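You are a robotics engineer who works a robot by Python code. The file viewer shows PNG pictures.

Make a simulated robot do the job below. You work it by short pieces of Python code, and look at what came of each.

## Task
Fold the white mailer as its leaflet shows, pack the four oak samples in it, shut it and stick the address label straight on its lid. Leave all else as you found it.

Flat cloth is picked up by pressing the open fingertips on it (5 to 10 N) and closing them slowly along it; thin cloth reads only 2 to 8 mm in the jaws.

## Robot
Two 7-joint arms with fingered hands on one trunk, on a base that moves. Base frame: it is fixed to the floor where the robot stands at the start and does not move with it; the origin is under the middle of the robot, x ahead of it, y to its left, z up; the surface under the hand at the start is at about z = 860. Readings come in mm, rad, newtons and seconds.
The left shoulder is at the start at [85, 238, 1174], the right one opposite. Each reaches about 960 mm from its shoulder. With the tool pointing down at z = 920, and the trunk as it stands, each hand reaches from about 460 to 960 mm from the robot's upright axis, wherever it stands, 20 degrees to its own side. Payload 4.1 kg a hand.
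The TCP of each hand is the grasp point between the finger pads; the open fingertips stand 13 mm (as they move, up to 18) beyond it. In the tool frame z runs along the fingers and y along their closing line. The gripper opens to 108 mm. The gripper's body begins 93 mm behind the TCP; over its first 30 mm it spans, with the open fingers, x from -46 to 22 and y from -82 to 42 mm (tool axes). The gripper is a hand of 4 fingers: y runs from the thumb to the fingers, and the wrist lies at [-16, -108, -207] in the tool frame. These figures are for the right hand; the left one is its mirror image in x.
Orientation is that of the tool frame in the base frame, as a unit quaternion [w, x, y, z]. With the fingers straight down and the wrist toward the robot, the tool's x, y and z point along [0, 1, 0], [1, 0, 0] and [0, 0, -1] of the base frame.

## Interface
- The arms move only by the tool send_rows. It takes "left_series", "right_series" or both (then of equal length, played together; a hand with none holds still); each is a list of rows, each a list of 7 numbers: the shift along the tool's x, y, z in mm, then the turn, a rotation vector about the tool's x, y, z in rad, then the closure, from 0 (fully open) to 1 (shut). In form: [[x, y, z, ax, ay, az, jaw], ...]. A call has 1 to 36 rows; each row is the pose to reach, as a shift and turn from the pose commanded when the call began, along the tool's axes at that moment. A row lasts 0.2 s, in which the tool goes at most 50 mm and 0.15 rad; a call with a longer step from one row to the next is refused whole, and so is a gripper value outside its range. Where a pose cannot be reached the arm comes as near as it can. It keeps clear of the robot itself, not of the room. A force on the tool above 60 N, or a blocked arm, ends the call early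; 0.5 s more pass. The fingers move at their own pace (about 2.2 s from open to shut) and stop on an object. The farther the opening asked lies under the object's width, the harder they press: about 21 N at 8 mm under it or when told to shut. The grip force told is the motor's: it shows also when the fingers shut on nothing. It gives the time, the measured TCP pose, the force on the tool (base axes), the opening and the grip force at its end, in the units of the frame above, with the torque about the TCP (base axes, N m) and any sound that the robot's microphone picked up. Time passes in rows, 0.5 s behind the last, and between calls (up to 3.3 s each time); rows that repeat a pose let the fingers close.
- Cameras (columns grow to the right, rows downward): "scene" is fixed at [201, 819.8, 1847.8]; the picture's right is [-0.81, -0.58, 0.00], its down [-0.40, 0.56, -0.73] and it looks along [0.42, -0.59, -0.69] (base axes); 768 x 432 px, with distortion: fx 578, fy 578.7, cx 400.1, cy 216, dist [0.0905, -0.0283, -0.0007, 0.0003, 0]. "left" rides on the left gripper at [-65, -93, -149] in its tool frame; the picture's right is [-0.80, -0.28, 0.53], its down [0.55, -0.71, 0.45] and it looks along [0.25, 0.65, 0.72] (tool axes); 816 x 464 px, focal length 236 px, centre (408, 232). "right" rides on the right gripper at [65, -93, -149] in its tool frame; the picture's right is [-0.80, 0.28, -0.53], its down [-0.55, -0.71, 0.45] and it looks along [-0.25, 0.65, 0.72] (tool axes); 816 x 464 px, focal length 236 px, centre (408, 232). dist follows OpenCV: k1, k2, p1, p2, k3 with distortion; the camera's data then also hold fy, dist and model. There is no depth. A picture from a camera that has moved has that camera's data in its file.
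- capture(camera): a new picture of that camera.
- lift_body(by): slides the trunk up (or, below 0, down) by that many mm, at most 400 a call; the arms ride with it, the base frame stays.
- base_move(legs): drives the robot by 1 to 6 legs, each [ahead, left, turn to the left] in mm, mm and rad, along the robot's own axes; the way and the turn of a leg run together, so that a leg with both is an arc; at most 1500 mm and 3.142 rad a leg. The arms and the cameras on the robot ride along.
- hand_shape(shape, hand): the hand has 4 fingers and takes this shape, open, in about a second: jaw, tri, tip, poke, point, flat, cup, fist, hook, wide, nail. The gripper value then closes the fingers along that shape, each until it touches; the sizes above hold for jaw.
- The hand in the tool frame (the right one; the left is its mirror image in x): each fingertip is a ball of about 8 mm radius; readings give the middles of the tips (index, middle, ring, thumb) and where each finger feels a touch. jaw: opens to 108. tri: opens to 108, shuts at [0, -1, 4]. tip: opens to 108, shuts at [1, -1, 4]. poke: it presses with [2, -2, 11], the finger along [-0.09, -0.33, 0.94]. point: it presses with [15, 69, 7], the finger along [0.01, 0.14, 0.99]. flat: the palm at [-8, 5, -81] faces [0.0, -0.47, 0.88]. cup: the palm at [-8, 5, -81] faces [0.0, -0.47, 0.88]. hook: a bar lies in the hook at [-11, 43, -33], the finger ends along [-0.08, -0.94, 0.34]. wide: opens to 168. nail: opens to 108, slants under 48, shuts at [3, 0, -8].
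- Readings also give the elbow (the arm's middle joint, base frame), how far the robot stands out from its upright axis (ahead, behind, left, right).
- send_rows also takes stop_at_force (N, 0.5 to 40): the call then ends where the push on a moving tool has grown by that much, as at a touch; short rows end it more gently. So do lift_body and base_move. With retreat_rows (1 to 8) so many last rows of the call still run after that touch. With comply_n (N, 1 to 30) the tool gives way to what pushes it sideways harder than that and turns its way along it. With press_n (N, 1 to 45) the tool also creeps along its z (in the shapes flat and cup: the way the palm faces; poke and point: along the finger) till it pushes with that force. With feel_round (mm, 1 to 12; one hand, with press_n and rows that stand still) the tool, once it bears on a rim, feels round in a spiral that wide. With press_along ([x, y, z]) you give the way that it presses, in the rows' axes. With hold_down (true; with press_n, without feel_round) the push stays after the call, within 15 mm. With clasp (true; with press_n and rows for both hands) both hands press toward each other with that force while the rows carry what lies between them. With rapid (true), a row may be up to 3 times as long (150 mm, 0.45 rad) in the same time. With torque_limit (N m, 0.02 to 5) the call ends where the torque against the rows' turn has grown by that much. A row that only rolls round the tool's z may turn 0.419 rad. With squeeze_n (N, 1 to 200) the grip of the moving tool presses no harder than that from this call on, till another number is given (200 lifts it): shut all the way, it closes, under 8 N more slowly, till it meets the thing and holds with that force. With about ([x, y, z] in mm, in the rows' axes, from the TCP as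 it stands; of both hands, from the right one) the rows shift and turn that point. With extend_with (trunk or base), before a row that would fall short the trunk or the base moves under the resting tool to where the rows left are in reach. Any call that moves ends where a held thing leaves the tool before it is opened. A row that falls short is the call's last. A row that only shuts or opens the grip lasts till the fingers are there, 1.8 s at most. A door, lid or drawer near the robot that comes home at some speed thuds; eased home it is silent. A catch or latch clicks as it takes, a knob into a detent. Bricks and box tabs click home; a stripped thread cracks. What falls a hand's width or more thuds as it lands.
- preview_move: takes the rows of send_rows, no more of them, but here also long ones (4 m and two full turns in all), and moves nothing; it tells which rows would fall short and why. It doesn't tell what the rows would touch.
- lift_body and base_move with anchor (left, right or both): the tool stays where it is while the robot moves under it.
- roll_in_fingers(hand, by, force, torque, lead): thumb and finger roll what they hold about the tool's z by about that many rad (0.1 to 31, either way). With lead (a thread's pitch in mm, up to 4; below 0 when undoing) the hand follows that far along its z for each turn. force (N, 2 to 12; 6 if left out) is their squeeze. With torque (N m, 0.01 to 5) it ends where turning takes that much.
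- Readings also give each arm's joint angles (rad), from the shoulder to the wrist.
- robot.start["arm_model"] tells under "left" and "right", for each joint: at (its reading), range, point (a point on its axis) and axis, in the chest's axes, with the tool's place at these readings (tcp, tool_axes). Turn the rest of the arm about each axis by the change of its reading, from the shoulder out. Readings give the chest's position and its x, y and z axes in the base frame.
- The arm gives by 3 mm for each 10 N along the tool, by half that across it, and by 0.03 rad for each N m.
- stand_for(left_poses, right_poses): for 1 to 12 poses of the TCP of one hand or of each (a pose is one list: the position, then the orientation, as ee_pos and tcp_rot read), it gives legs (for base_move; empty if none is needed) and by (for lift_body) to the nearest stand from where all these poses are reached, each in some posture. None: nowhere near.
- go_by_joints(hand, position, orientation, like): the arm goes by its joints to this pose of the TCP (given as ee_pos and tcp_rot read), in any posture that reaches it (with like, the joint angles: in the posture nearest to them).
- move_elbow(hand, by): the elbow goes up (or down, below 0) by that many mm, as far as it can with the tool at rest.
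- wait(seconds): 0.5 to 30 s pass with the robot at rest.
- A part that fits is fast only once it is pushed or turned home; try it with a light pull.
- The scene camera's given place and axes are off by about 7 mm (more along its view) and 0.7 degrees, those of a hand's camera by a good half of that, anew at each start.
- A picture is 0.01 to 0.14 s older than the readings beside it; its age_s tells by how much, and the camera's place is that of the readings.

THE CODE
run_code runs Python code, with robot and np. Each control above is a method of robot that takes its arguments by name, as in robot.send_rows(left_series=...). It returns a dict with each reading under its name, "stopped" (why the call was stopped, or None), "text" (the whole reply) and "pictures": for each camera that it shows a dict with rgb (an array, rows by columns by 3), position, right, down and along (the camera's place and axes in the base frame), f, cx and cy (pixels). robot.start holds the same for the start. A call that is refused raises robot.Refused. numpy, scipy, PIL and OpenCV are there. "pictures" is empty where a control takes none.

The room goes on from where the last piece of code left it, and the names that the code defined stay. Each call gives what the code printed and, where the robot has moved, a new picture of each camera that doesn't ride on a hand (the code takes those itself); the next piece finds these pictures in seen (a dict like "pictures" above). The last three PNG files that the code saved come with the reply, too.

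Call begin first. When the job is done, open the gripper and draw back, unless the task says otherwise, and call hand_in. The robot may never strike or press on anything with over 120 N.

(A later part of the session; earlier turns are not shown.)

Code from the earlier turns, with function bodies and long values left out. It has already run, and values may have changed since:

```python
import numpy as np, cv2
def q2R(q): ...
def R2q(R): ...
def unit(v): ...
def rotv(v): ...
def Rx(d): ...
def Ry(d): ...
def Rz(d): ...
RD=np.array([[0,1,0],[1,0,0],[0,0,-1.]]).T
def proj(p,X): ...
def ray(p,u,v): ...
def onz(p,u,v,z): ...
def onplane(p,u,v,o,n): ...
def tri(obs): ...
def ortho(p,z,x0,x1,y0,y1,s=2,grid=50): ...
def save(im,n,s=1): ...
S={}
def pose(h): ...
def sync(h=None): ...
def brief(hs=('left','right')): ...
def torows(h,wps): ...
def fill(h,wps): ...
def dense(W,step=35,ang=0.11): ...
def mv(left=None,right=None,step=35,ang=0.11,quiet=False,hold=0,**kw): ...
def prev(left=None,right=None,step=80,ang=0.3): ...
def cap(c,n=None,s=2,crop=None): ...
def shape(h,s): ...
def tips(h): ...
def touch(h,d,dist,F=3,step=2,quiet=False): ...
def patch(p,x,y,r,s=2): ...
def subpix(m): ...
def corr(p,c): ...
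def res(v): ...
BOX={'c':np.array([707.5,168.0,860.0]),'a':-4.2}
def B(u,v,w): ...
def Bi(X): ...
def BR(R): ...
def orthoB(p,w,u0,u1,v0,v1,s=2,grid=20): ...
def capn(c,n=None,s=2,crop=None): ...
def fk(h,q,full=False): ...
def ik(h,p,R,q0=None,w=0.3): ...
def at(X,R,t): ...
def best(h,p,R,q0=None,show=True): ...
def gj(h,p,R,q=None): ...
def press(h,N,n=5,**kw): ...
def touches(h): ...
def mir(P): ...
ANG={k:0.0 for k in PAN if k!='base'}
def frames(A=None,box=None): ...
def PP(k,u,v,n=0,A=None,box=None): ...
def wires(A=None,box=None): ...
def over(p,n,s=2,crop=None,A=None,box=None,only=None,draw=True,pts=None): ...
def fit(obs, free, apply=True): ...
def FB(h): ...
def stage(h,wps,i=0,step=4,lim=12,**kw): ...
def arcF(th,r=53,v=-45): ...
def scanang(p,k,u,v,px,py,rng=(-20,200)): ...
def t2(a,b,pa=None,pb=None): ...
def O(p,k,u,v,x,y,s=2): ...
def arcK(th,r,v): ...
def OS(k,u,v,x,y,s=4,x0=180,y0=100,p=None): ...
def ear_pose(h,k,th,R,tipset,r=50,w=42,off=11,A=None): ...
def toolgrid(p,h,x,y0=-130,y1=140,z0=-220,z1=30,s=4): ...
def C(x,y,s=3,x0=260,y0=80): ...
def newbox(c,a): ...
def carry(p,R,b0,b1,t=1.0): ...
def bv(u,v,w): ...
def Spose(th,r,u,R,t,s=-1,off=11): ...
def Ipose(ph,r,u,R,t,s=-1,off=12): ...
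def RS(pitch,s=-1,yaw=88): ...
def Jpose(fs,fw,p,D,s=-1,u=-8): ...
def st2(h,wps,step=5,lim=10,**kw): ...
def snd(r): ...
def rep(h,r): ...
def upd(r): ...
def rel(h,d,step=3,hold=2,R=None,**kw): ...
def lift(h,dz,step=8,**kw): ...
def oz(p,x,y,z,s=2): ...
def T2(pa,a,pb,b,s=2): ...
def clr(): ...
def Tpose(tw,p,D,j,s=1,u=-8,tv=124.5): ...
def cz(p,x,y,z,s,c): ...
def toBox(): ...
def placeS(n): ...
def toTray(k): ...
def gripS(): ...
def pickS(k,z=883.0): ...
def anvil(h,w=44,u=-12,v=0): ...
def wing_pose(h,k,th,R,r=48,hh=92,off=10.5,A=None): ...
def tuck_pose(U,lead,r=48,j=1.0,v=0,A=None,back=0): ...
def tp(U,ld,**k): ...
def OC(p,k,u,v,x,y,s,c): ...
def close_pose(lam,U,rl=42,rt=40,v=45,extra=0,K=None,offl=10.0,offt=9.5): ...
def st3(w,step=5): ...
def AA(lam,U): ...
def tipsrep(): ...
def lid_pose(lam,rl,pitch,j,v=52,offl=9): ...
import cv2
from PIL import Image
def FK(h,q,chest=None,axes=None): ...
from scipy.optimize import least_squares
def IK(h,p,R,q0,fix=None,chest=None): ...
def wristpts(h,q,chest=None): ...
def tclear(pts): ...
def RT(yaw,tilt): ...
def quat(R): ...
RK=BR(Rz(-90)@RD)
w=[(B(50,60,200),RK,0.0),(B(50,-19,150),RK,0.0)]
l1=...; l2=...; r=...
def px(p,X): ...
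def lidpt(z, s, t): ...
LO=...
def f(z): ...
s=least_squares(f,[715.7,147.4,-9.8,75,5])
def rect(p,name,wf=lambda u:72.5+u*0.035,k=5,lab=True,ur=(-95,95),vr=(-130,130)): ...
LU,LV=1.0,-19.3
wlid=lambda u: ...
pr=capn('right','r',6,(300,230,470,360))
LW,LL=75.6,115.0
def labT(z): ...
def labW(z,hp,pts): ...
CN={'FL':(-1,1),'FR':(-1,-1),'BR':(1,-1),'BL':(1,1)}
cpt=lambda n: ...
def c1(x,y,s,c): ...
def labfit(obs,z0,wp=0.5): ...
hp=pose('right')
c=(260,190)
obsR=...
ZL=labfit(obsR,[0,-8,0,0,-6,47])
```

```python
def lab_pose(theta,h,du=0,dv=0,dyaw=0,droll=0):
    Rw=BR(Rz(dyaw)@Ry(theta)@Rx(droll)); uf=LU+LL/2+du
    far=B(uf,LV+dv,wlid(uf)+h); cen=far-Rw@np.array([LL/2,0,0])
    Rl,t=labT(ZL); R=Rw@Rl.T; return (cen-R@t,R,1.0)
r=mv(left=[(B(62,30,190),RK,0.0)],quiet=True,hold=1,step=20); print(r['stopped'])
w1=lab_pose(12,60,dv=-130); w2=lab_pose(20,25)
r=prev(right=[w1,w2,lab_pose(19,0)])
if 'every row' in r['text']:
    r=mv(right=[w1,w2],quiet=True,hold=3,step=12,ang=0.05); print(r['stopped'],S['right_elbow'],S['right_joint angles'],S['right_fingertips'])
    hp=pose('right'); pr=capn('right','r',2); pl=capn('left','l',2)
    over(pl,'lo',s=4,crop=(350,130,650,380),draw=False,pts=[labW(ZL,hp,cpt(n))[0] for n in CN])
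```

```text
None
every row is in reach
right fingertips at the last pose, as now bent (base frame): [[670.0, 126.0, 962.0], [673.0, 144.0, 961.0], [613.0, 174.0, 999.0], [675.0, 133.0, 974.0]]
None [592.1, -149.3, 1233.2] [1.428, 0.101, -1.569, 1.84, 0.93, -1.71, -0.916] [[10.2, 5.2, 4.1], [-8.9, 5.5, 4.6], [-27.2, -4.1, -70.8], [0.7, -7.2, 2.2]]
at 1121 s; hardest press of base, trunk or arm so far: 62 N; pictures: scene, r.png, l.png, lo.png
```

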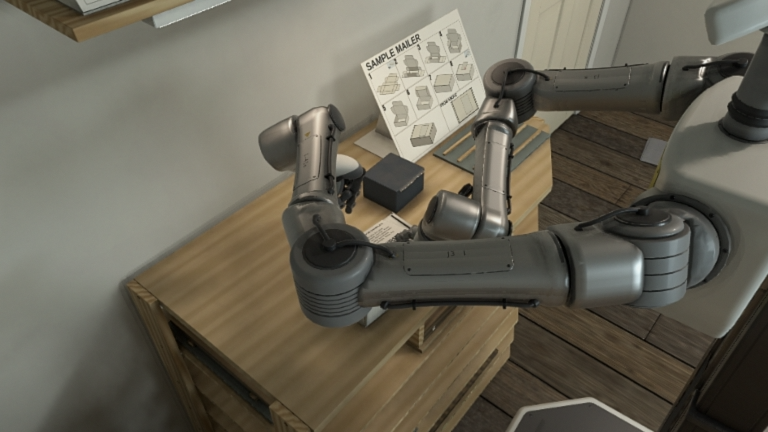

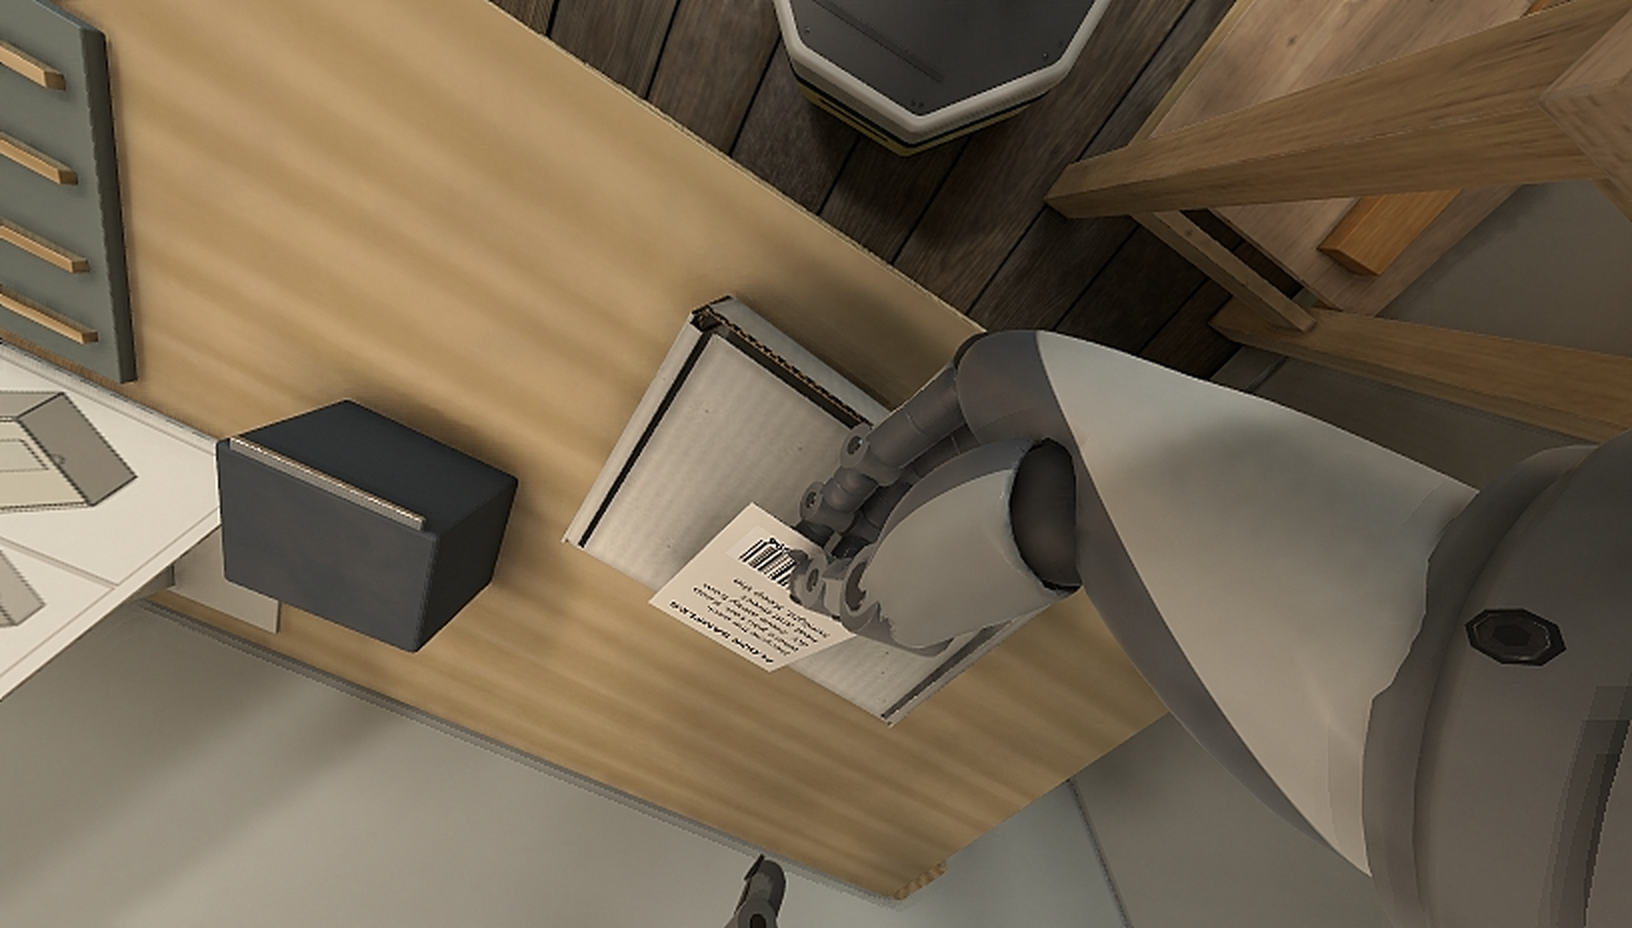

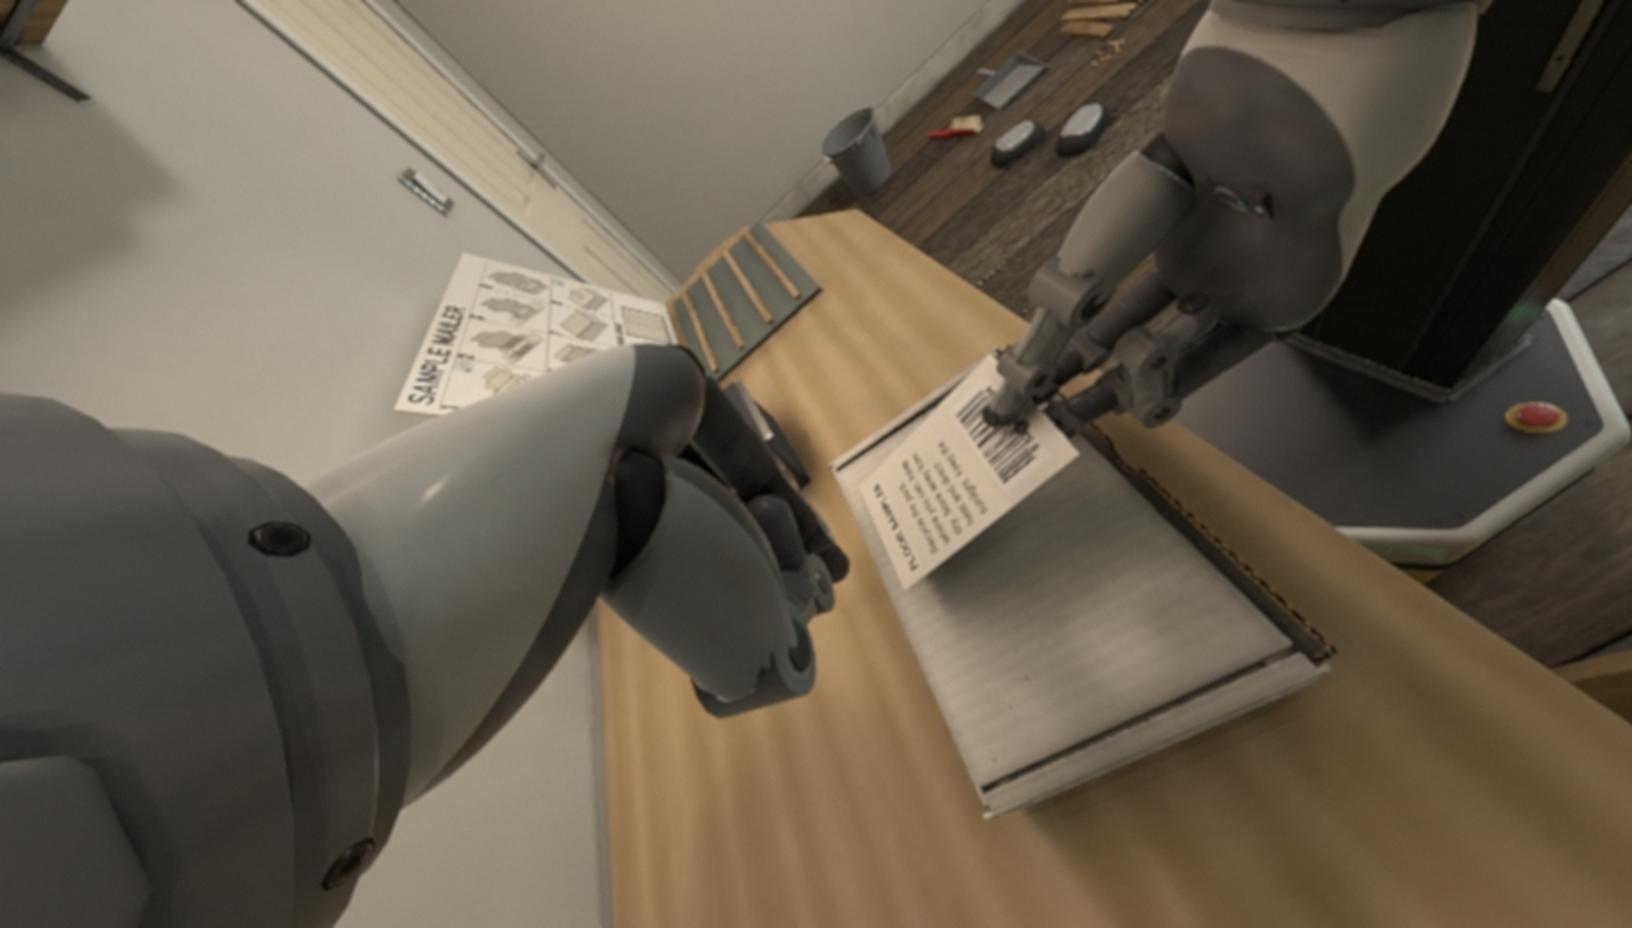

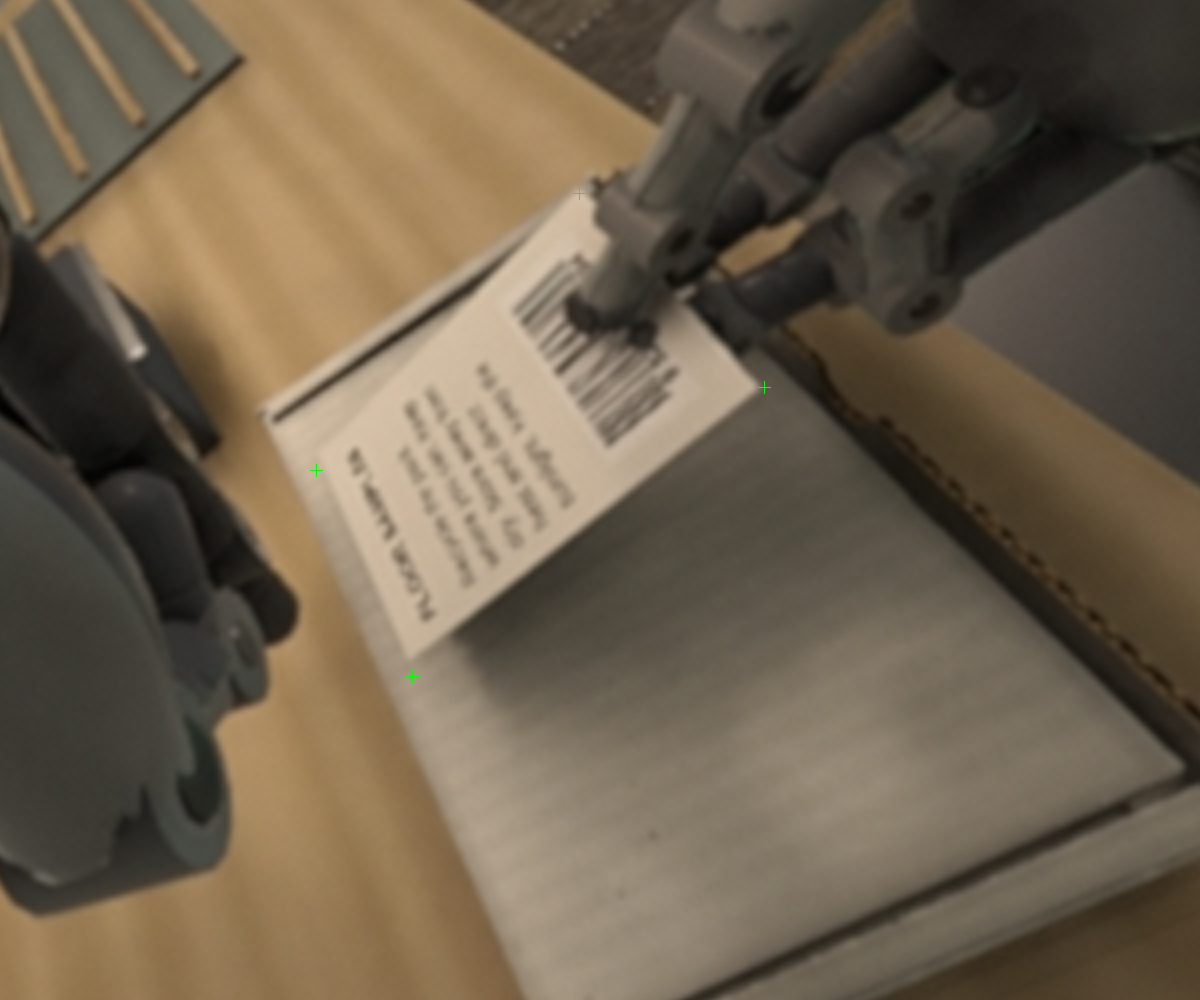

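```python
over(pr,'ro',s=8,crop=(310,235,450,350),draw=False,pts=[labW(ZL,hp,cpt(n))[0] for n in CN])
cl=(350,130)
obsL=[(pl,hp,n,c1(x,y,4,cl),1) for n,x,y in [('FL',760,388),('BL',413,659),('BR',316,453),('FR-BR',500,277),('FR-FL',700,322)]]
obsR=[(pr,hp,n,c1(x,y,2,(0,0)),1) for n,x,y in [('FR',751,502),('BR',649,603),('BL',771,672),('BL-FL',850,636),('FR-FL',795,530)]]
for LL in (115,113,111):
    z=labfit(obsL+obsR,ZL)
LL=115
z=labfit(obsL,ZL)
for n,a,b in [('BR',c1(316,453,4,cl)*2+.5,(649,603)),('BL',c1(413,659,4,cl)*2+.5,(771,672))]:
    X,e=T2(pl,a,pr,b); print(n,np.round(Bi(X),1),e)
_=rect(pr,'o1'); _=rect(pl,'o2')
```

```text
yaw,pitch,roll,t [ 0.12 -3.91  1.37 -1.41 -5.48 46.95] res [ 1.2 -0.2 -0.9  2.1  0.4  1.7 -0.9  1.1  0.  -0.4 -1.  -0.7 -1.4 -0.7
 -0.3 -0.2 -0.9] pinch in label [-43.9  -1.7  -1.8]
yaw,pitch,roll,t [ 0.19 -4.52  1.39 -1.44 -5.61 46.45] res [ 1.   0.2 -0.4  1.4  0.7  0.9 -0.9  0.6 -0.2 -0.5 -0.9 -0.4 -0.8 -0.2
 -0.3 -0.2 -0.7] pinch in label [-43.4  -1.6  -1.5]
yaw,pitch,roll,t [ 0.27 -5.14  1.4  -1.47 -5.72 45.97] res [ 0.7  0.7  0.2  0.8  1.   0.2 -0.8  0.1 -0.4 -0.6 -0.7 -0.2 -0.3  0.2
 -0.3 -0.2 -0.6] pinch in label [-43.   -1.6  -1.1]
yaw,pitch,roll,t [-0.62 -3.63  0.48  1.18 -2.41 48.15] res [ 0.1  0.3 -0.6  0.3  0.8  0.3 -1.1  0.3  0.6] pinch in label [-44.9   0.4   1.1]
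BR [ 55.2 -59.1 104.7] [0.9, 0.9]
BL [ 56.5  15.9 103.5] [0.4, 0.4]
at 1121 s; hardest press of base, trunk or arm so far: 62 N; pictures: ro.png, o1.png, o2.png
```

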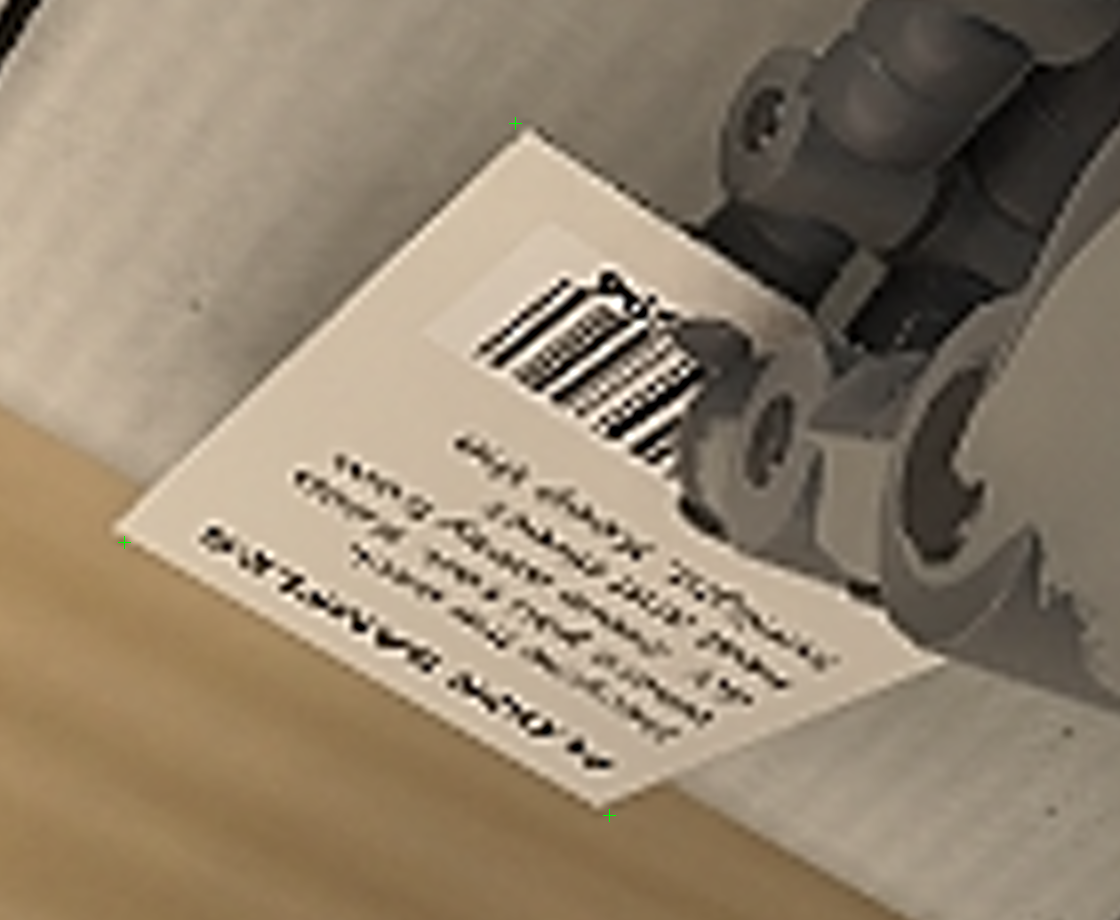

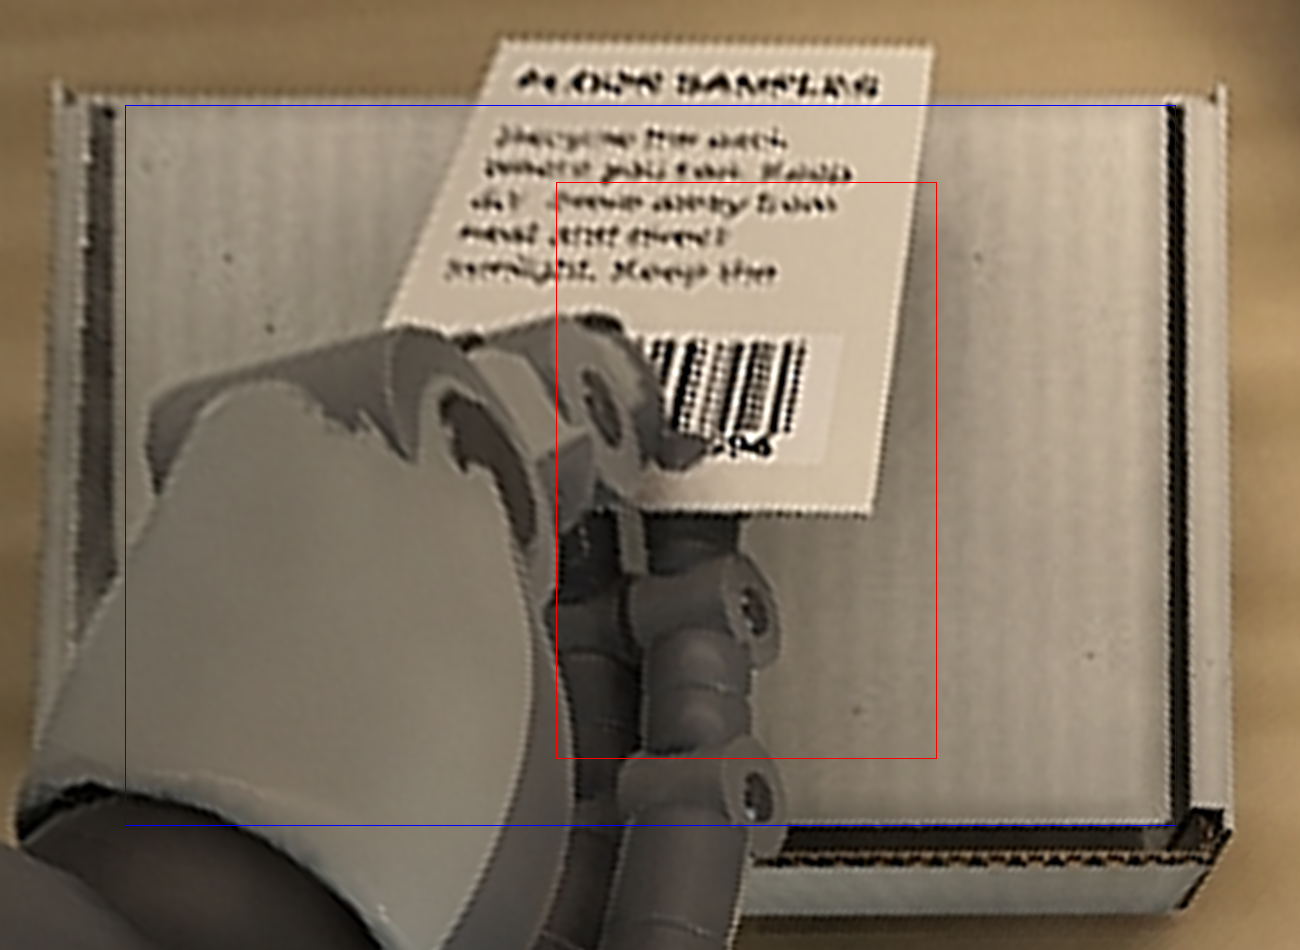

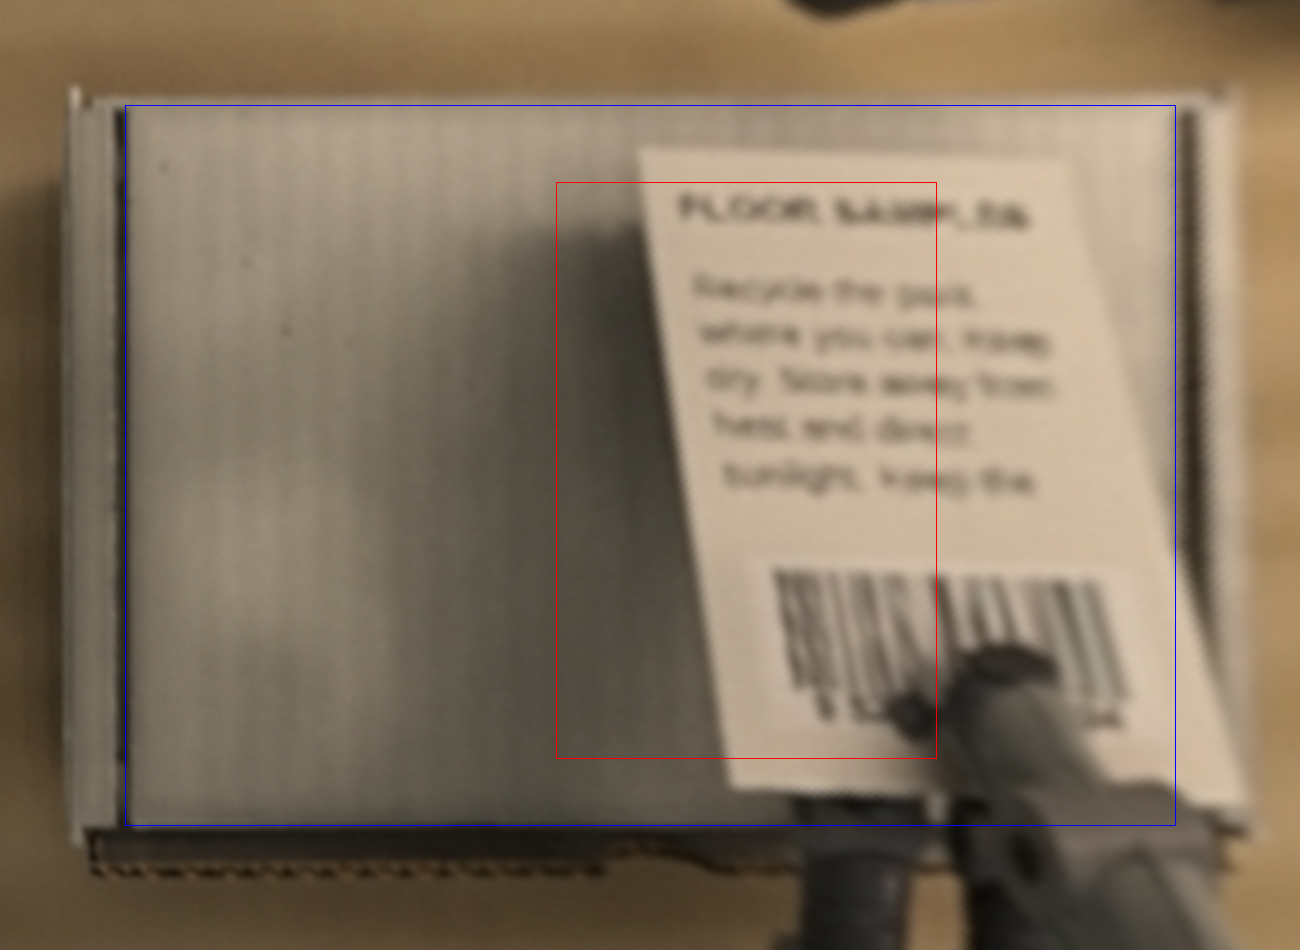

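```python
LL,LW=112.5,75.0
ZL=labfit(obsL+obsR,ZL)
w=lab_pose(21,4)
r=mv(right=[w],quiet=True,hold=3,step=4,stop_at_force=3); print(r['stopped'],FB('right'),np.round(Bi(tips('right')),1))
hp=pose('right'); pr=capn('right','r',2); pl=capn('left','l',2)
print(np.round(Bi(labW(ZL,hp,[cpt(n) for n in CN])),1))
def rect2(p,name,k=5):
    raw=rect(p,None,k=k); im=raw.copy(); g=lambda u,v:(int(round((130-v)*k)),int(round((95-u)*k)))
    cv2.rectangle(im,g(74,105),g(-70,-105),(0,0,255),1); cv2.rectangle(im,g(LU+LL/2,LV+LW/2),g(LU-LL/2,LV-LW/2),(255,0,0),1)
    Image.fromarray(im).save(name+'.png'); return raw
_=rect2(pr,'o1'); _=rect2(pl,'o2')
```

```text
yaw,pitch,roll,t [ 0.26 -4.72  1.35 -1.44 -5.65 46.33] res [ 0.7  0.  -0.3  1.   0.8  0.9 -0.7  0.5  0.  -0.3 -0.6 -0.1 -0.9 -0.2
  0.  -0.2 -0.7] pinch in label [-43.3  -1.6  -1.4]
None [ 0.3  0.4 -0.4] [[ -38.7  -28.6  106.8]
 [ -38.1   -9.2  107.4]
 [-101.7    8.9  147.2]
 [ -34.6  -19.7  119.2]]
[[-47.8  19.7 118.7]
 [-48.2 -55.3 118.7]
 [ 56.9 -55.9  78.6]
 [ 57.3  19.1  78.7]]
at 1123 s; hardest press of base, trunk or arm so far: 62 N; pictures: scene, l.png, o1.png, o2.png
```

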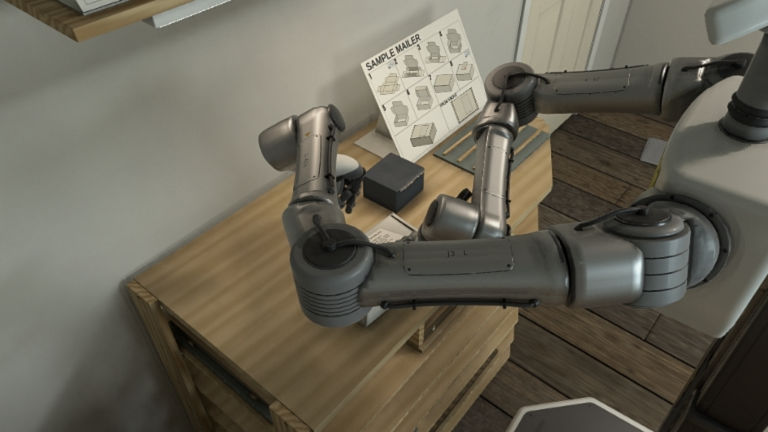

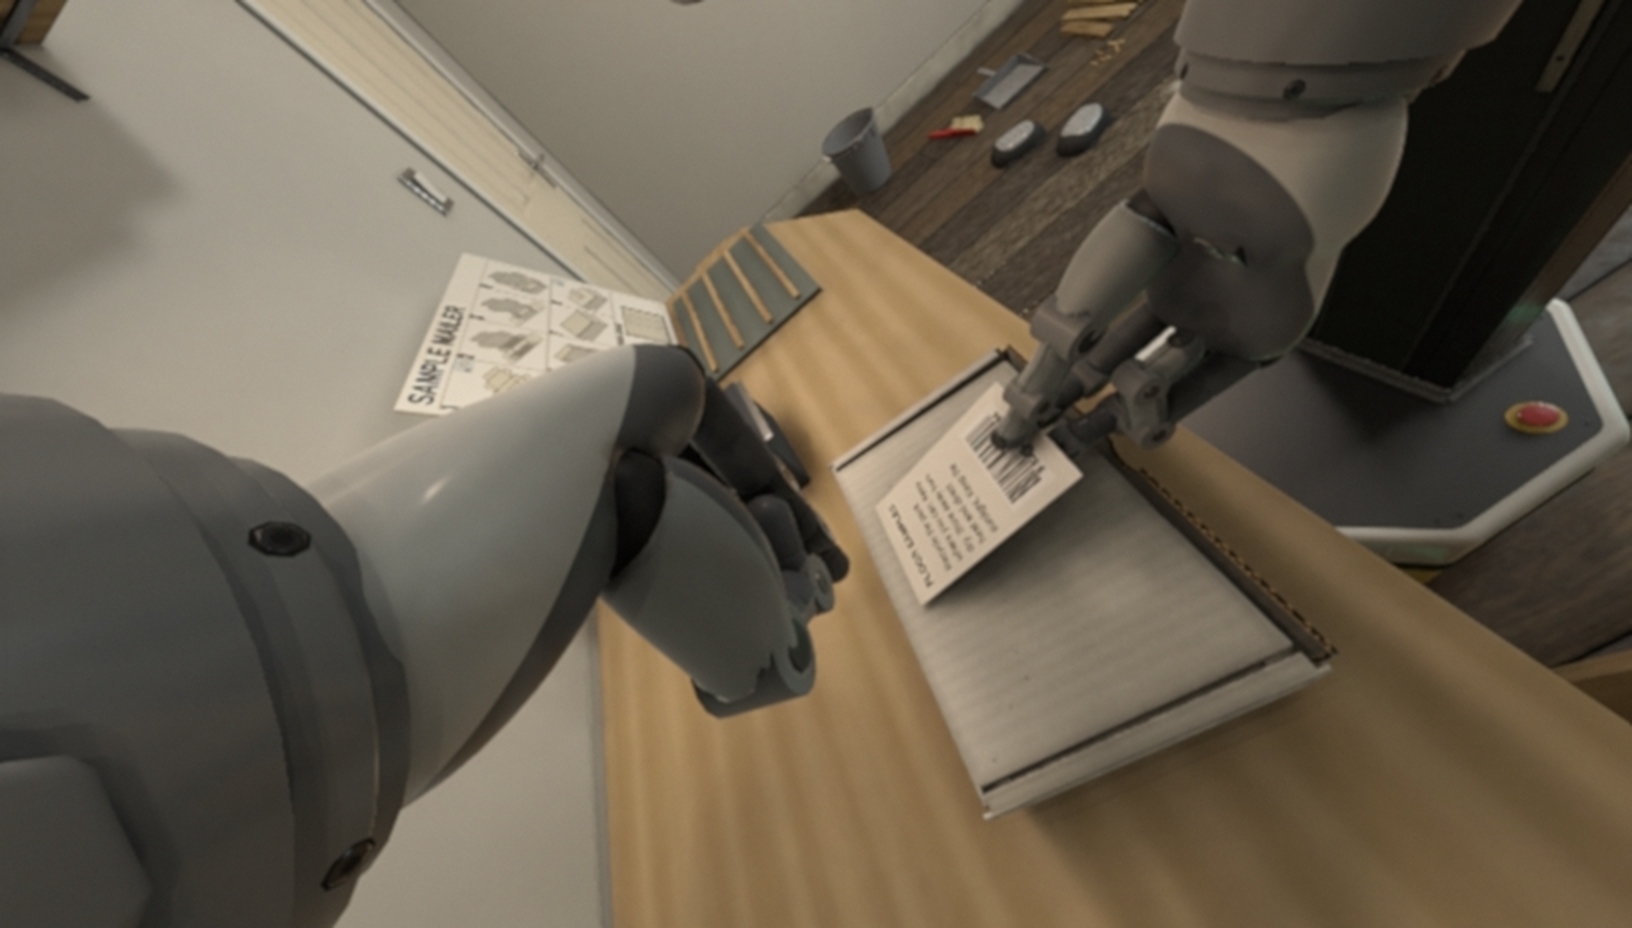

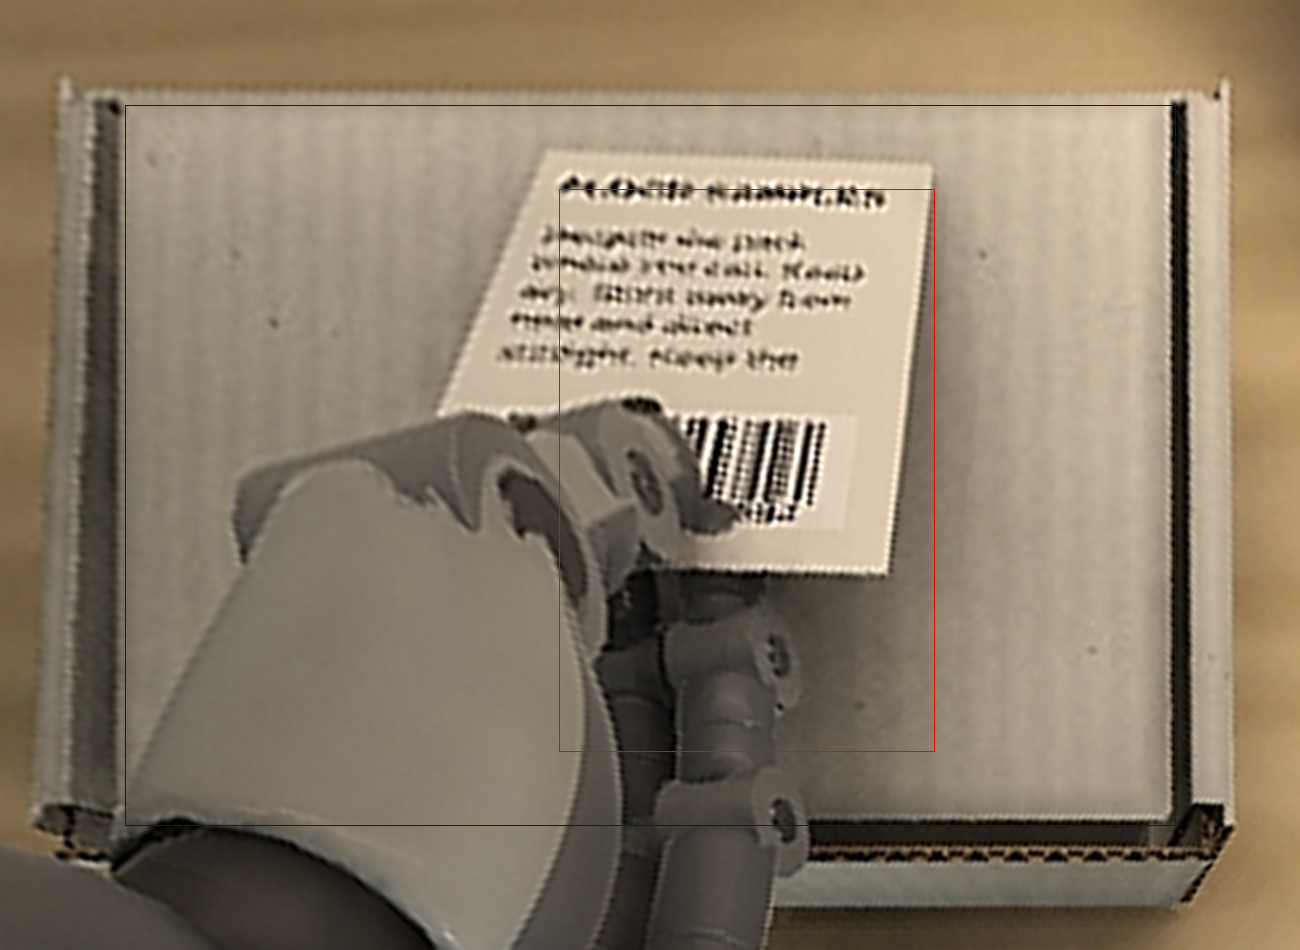

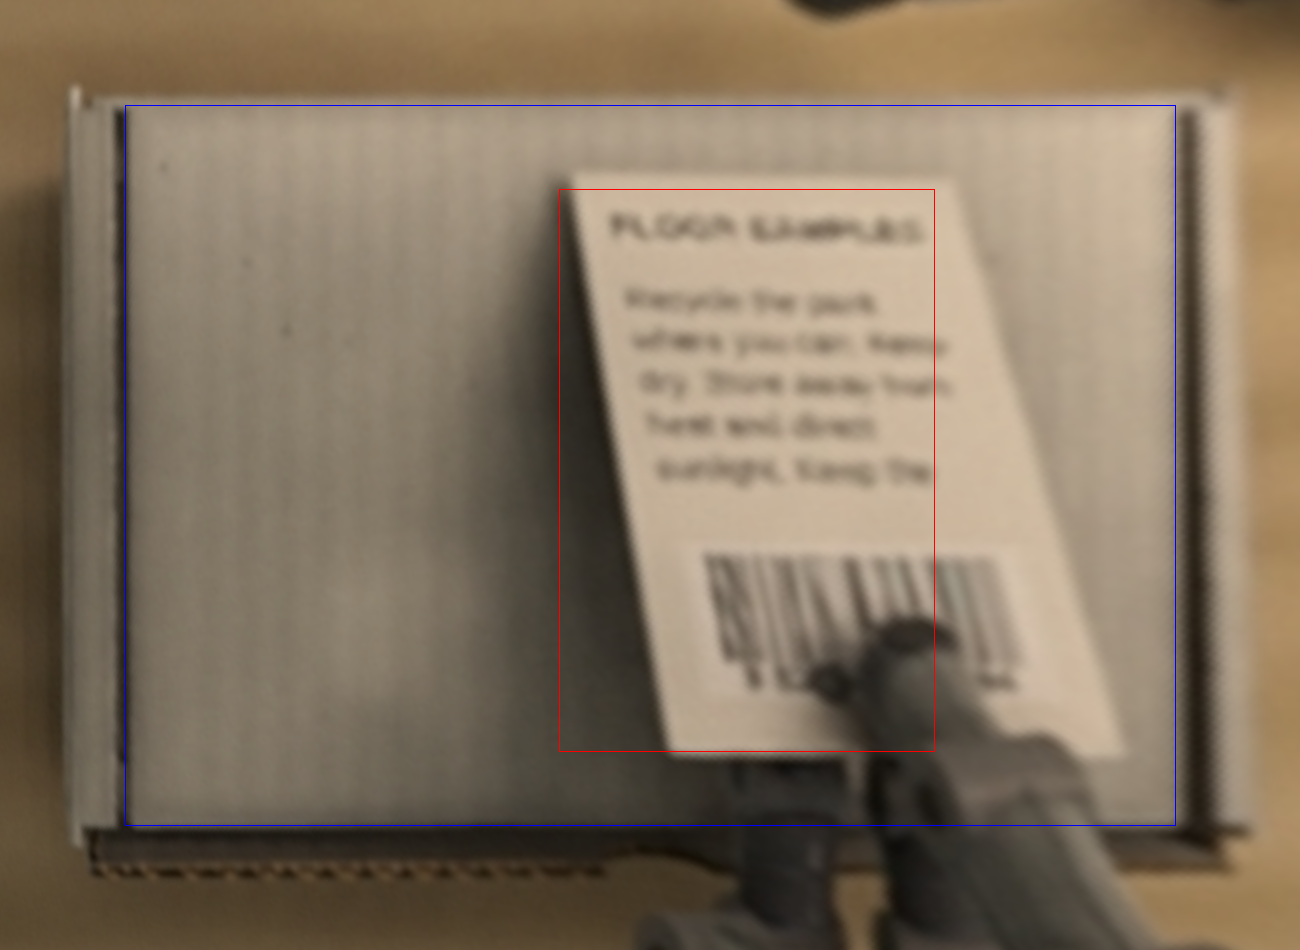

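```python
w=lab_pose(21,0.3,du=-1.0,dv=0.3,dyaw=0.45,droll=-1.2)
r=mv(right=[w],quiet=True,hold=3,step=1.5); print(r['stopped'],FB('right'),np.round(Bi(tips('right')),1),touches('right'))
tp=np.array([-1.7,3.6,4.3])
Pk=lambda u,v,w_:B(u,v,w_)-RK@tp
r=mv(left=[(Pk(52,-19,130),RK,0.0),(Pk(49.5,-19.3,98),RK,0.0)],quiet=True,hold=3,step=10); print(r['stopped'],np.round(Bi(tips('left')),1),S['left_fingertips'],S['left_elbow'])
hp=pose('right'); pr=capn('right','r',4,(280,190,520,400)); pl=capn('left','l',2)
_=rect2(pr,'o1'); _=rect2(pl,'o2')
```

```text
None [ 0.9  0.  -0.2] [[ -39.2  -29.1  104.3]
 [ -38.7   -9.6  104.5]
 [-102.6    8.5  143.9]
 [ -35.1  -19.9  116.5]] [[-38.0, -27.7, 109.1], [-36.7, -8.9, 109.0], None, [-36.8, -20.6, 110.3]]
None [[ 47.5 -13.1  98.1]
 [ 60.1 -11.7 152.2]
 [ 77.8  -7.3 161.2]
 [ 44.8 -11.7 145.7]] [[-2.9, -1.6, 3.4], [9.6, -3.6, -50.7], [27.2, -8.3, -59.7], [-5.7, -3.4, -44.2]] [540.7, 452.3, 1248.3]
at 1129 s; hardest press of base, trunk or arm so far: 62 N; pictures: scene, l.png, o1.png, o2.png
```

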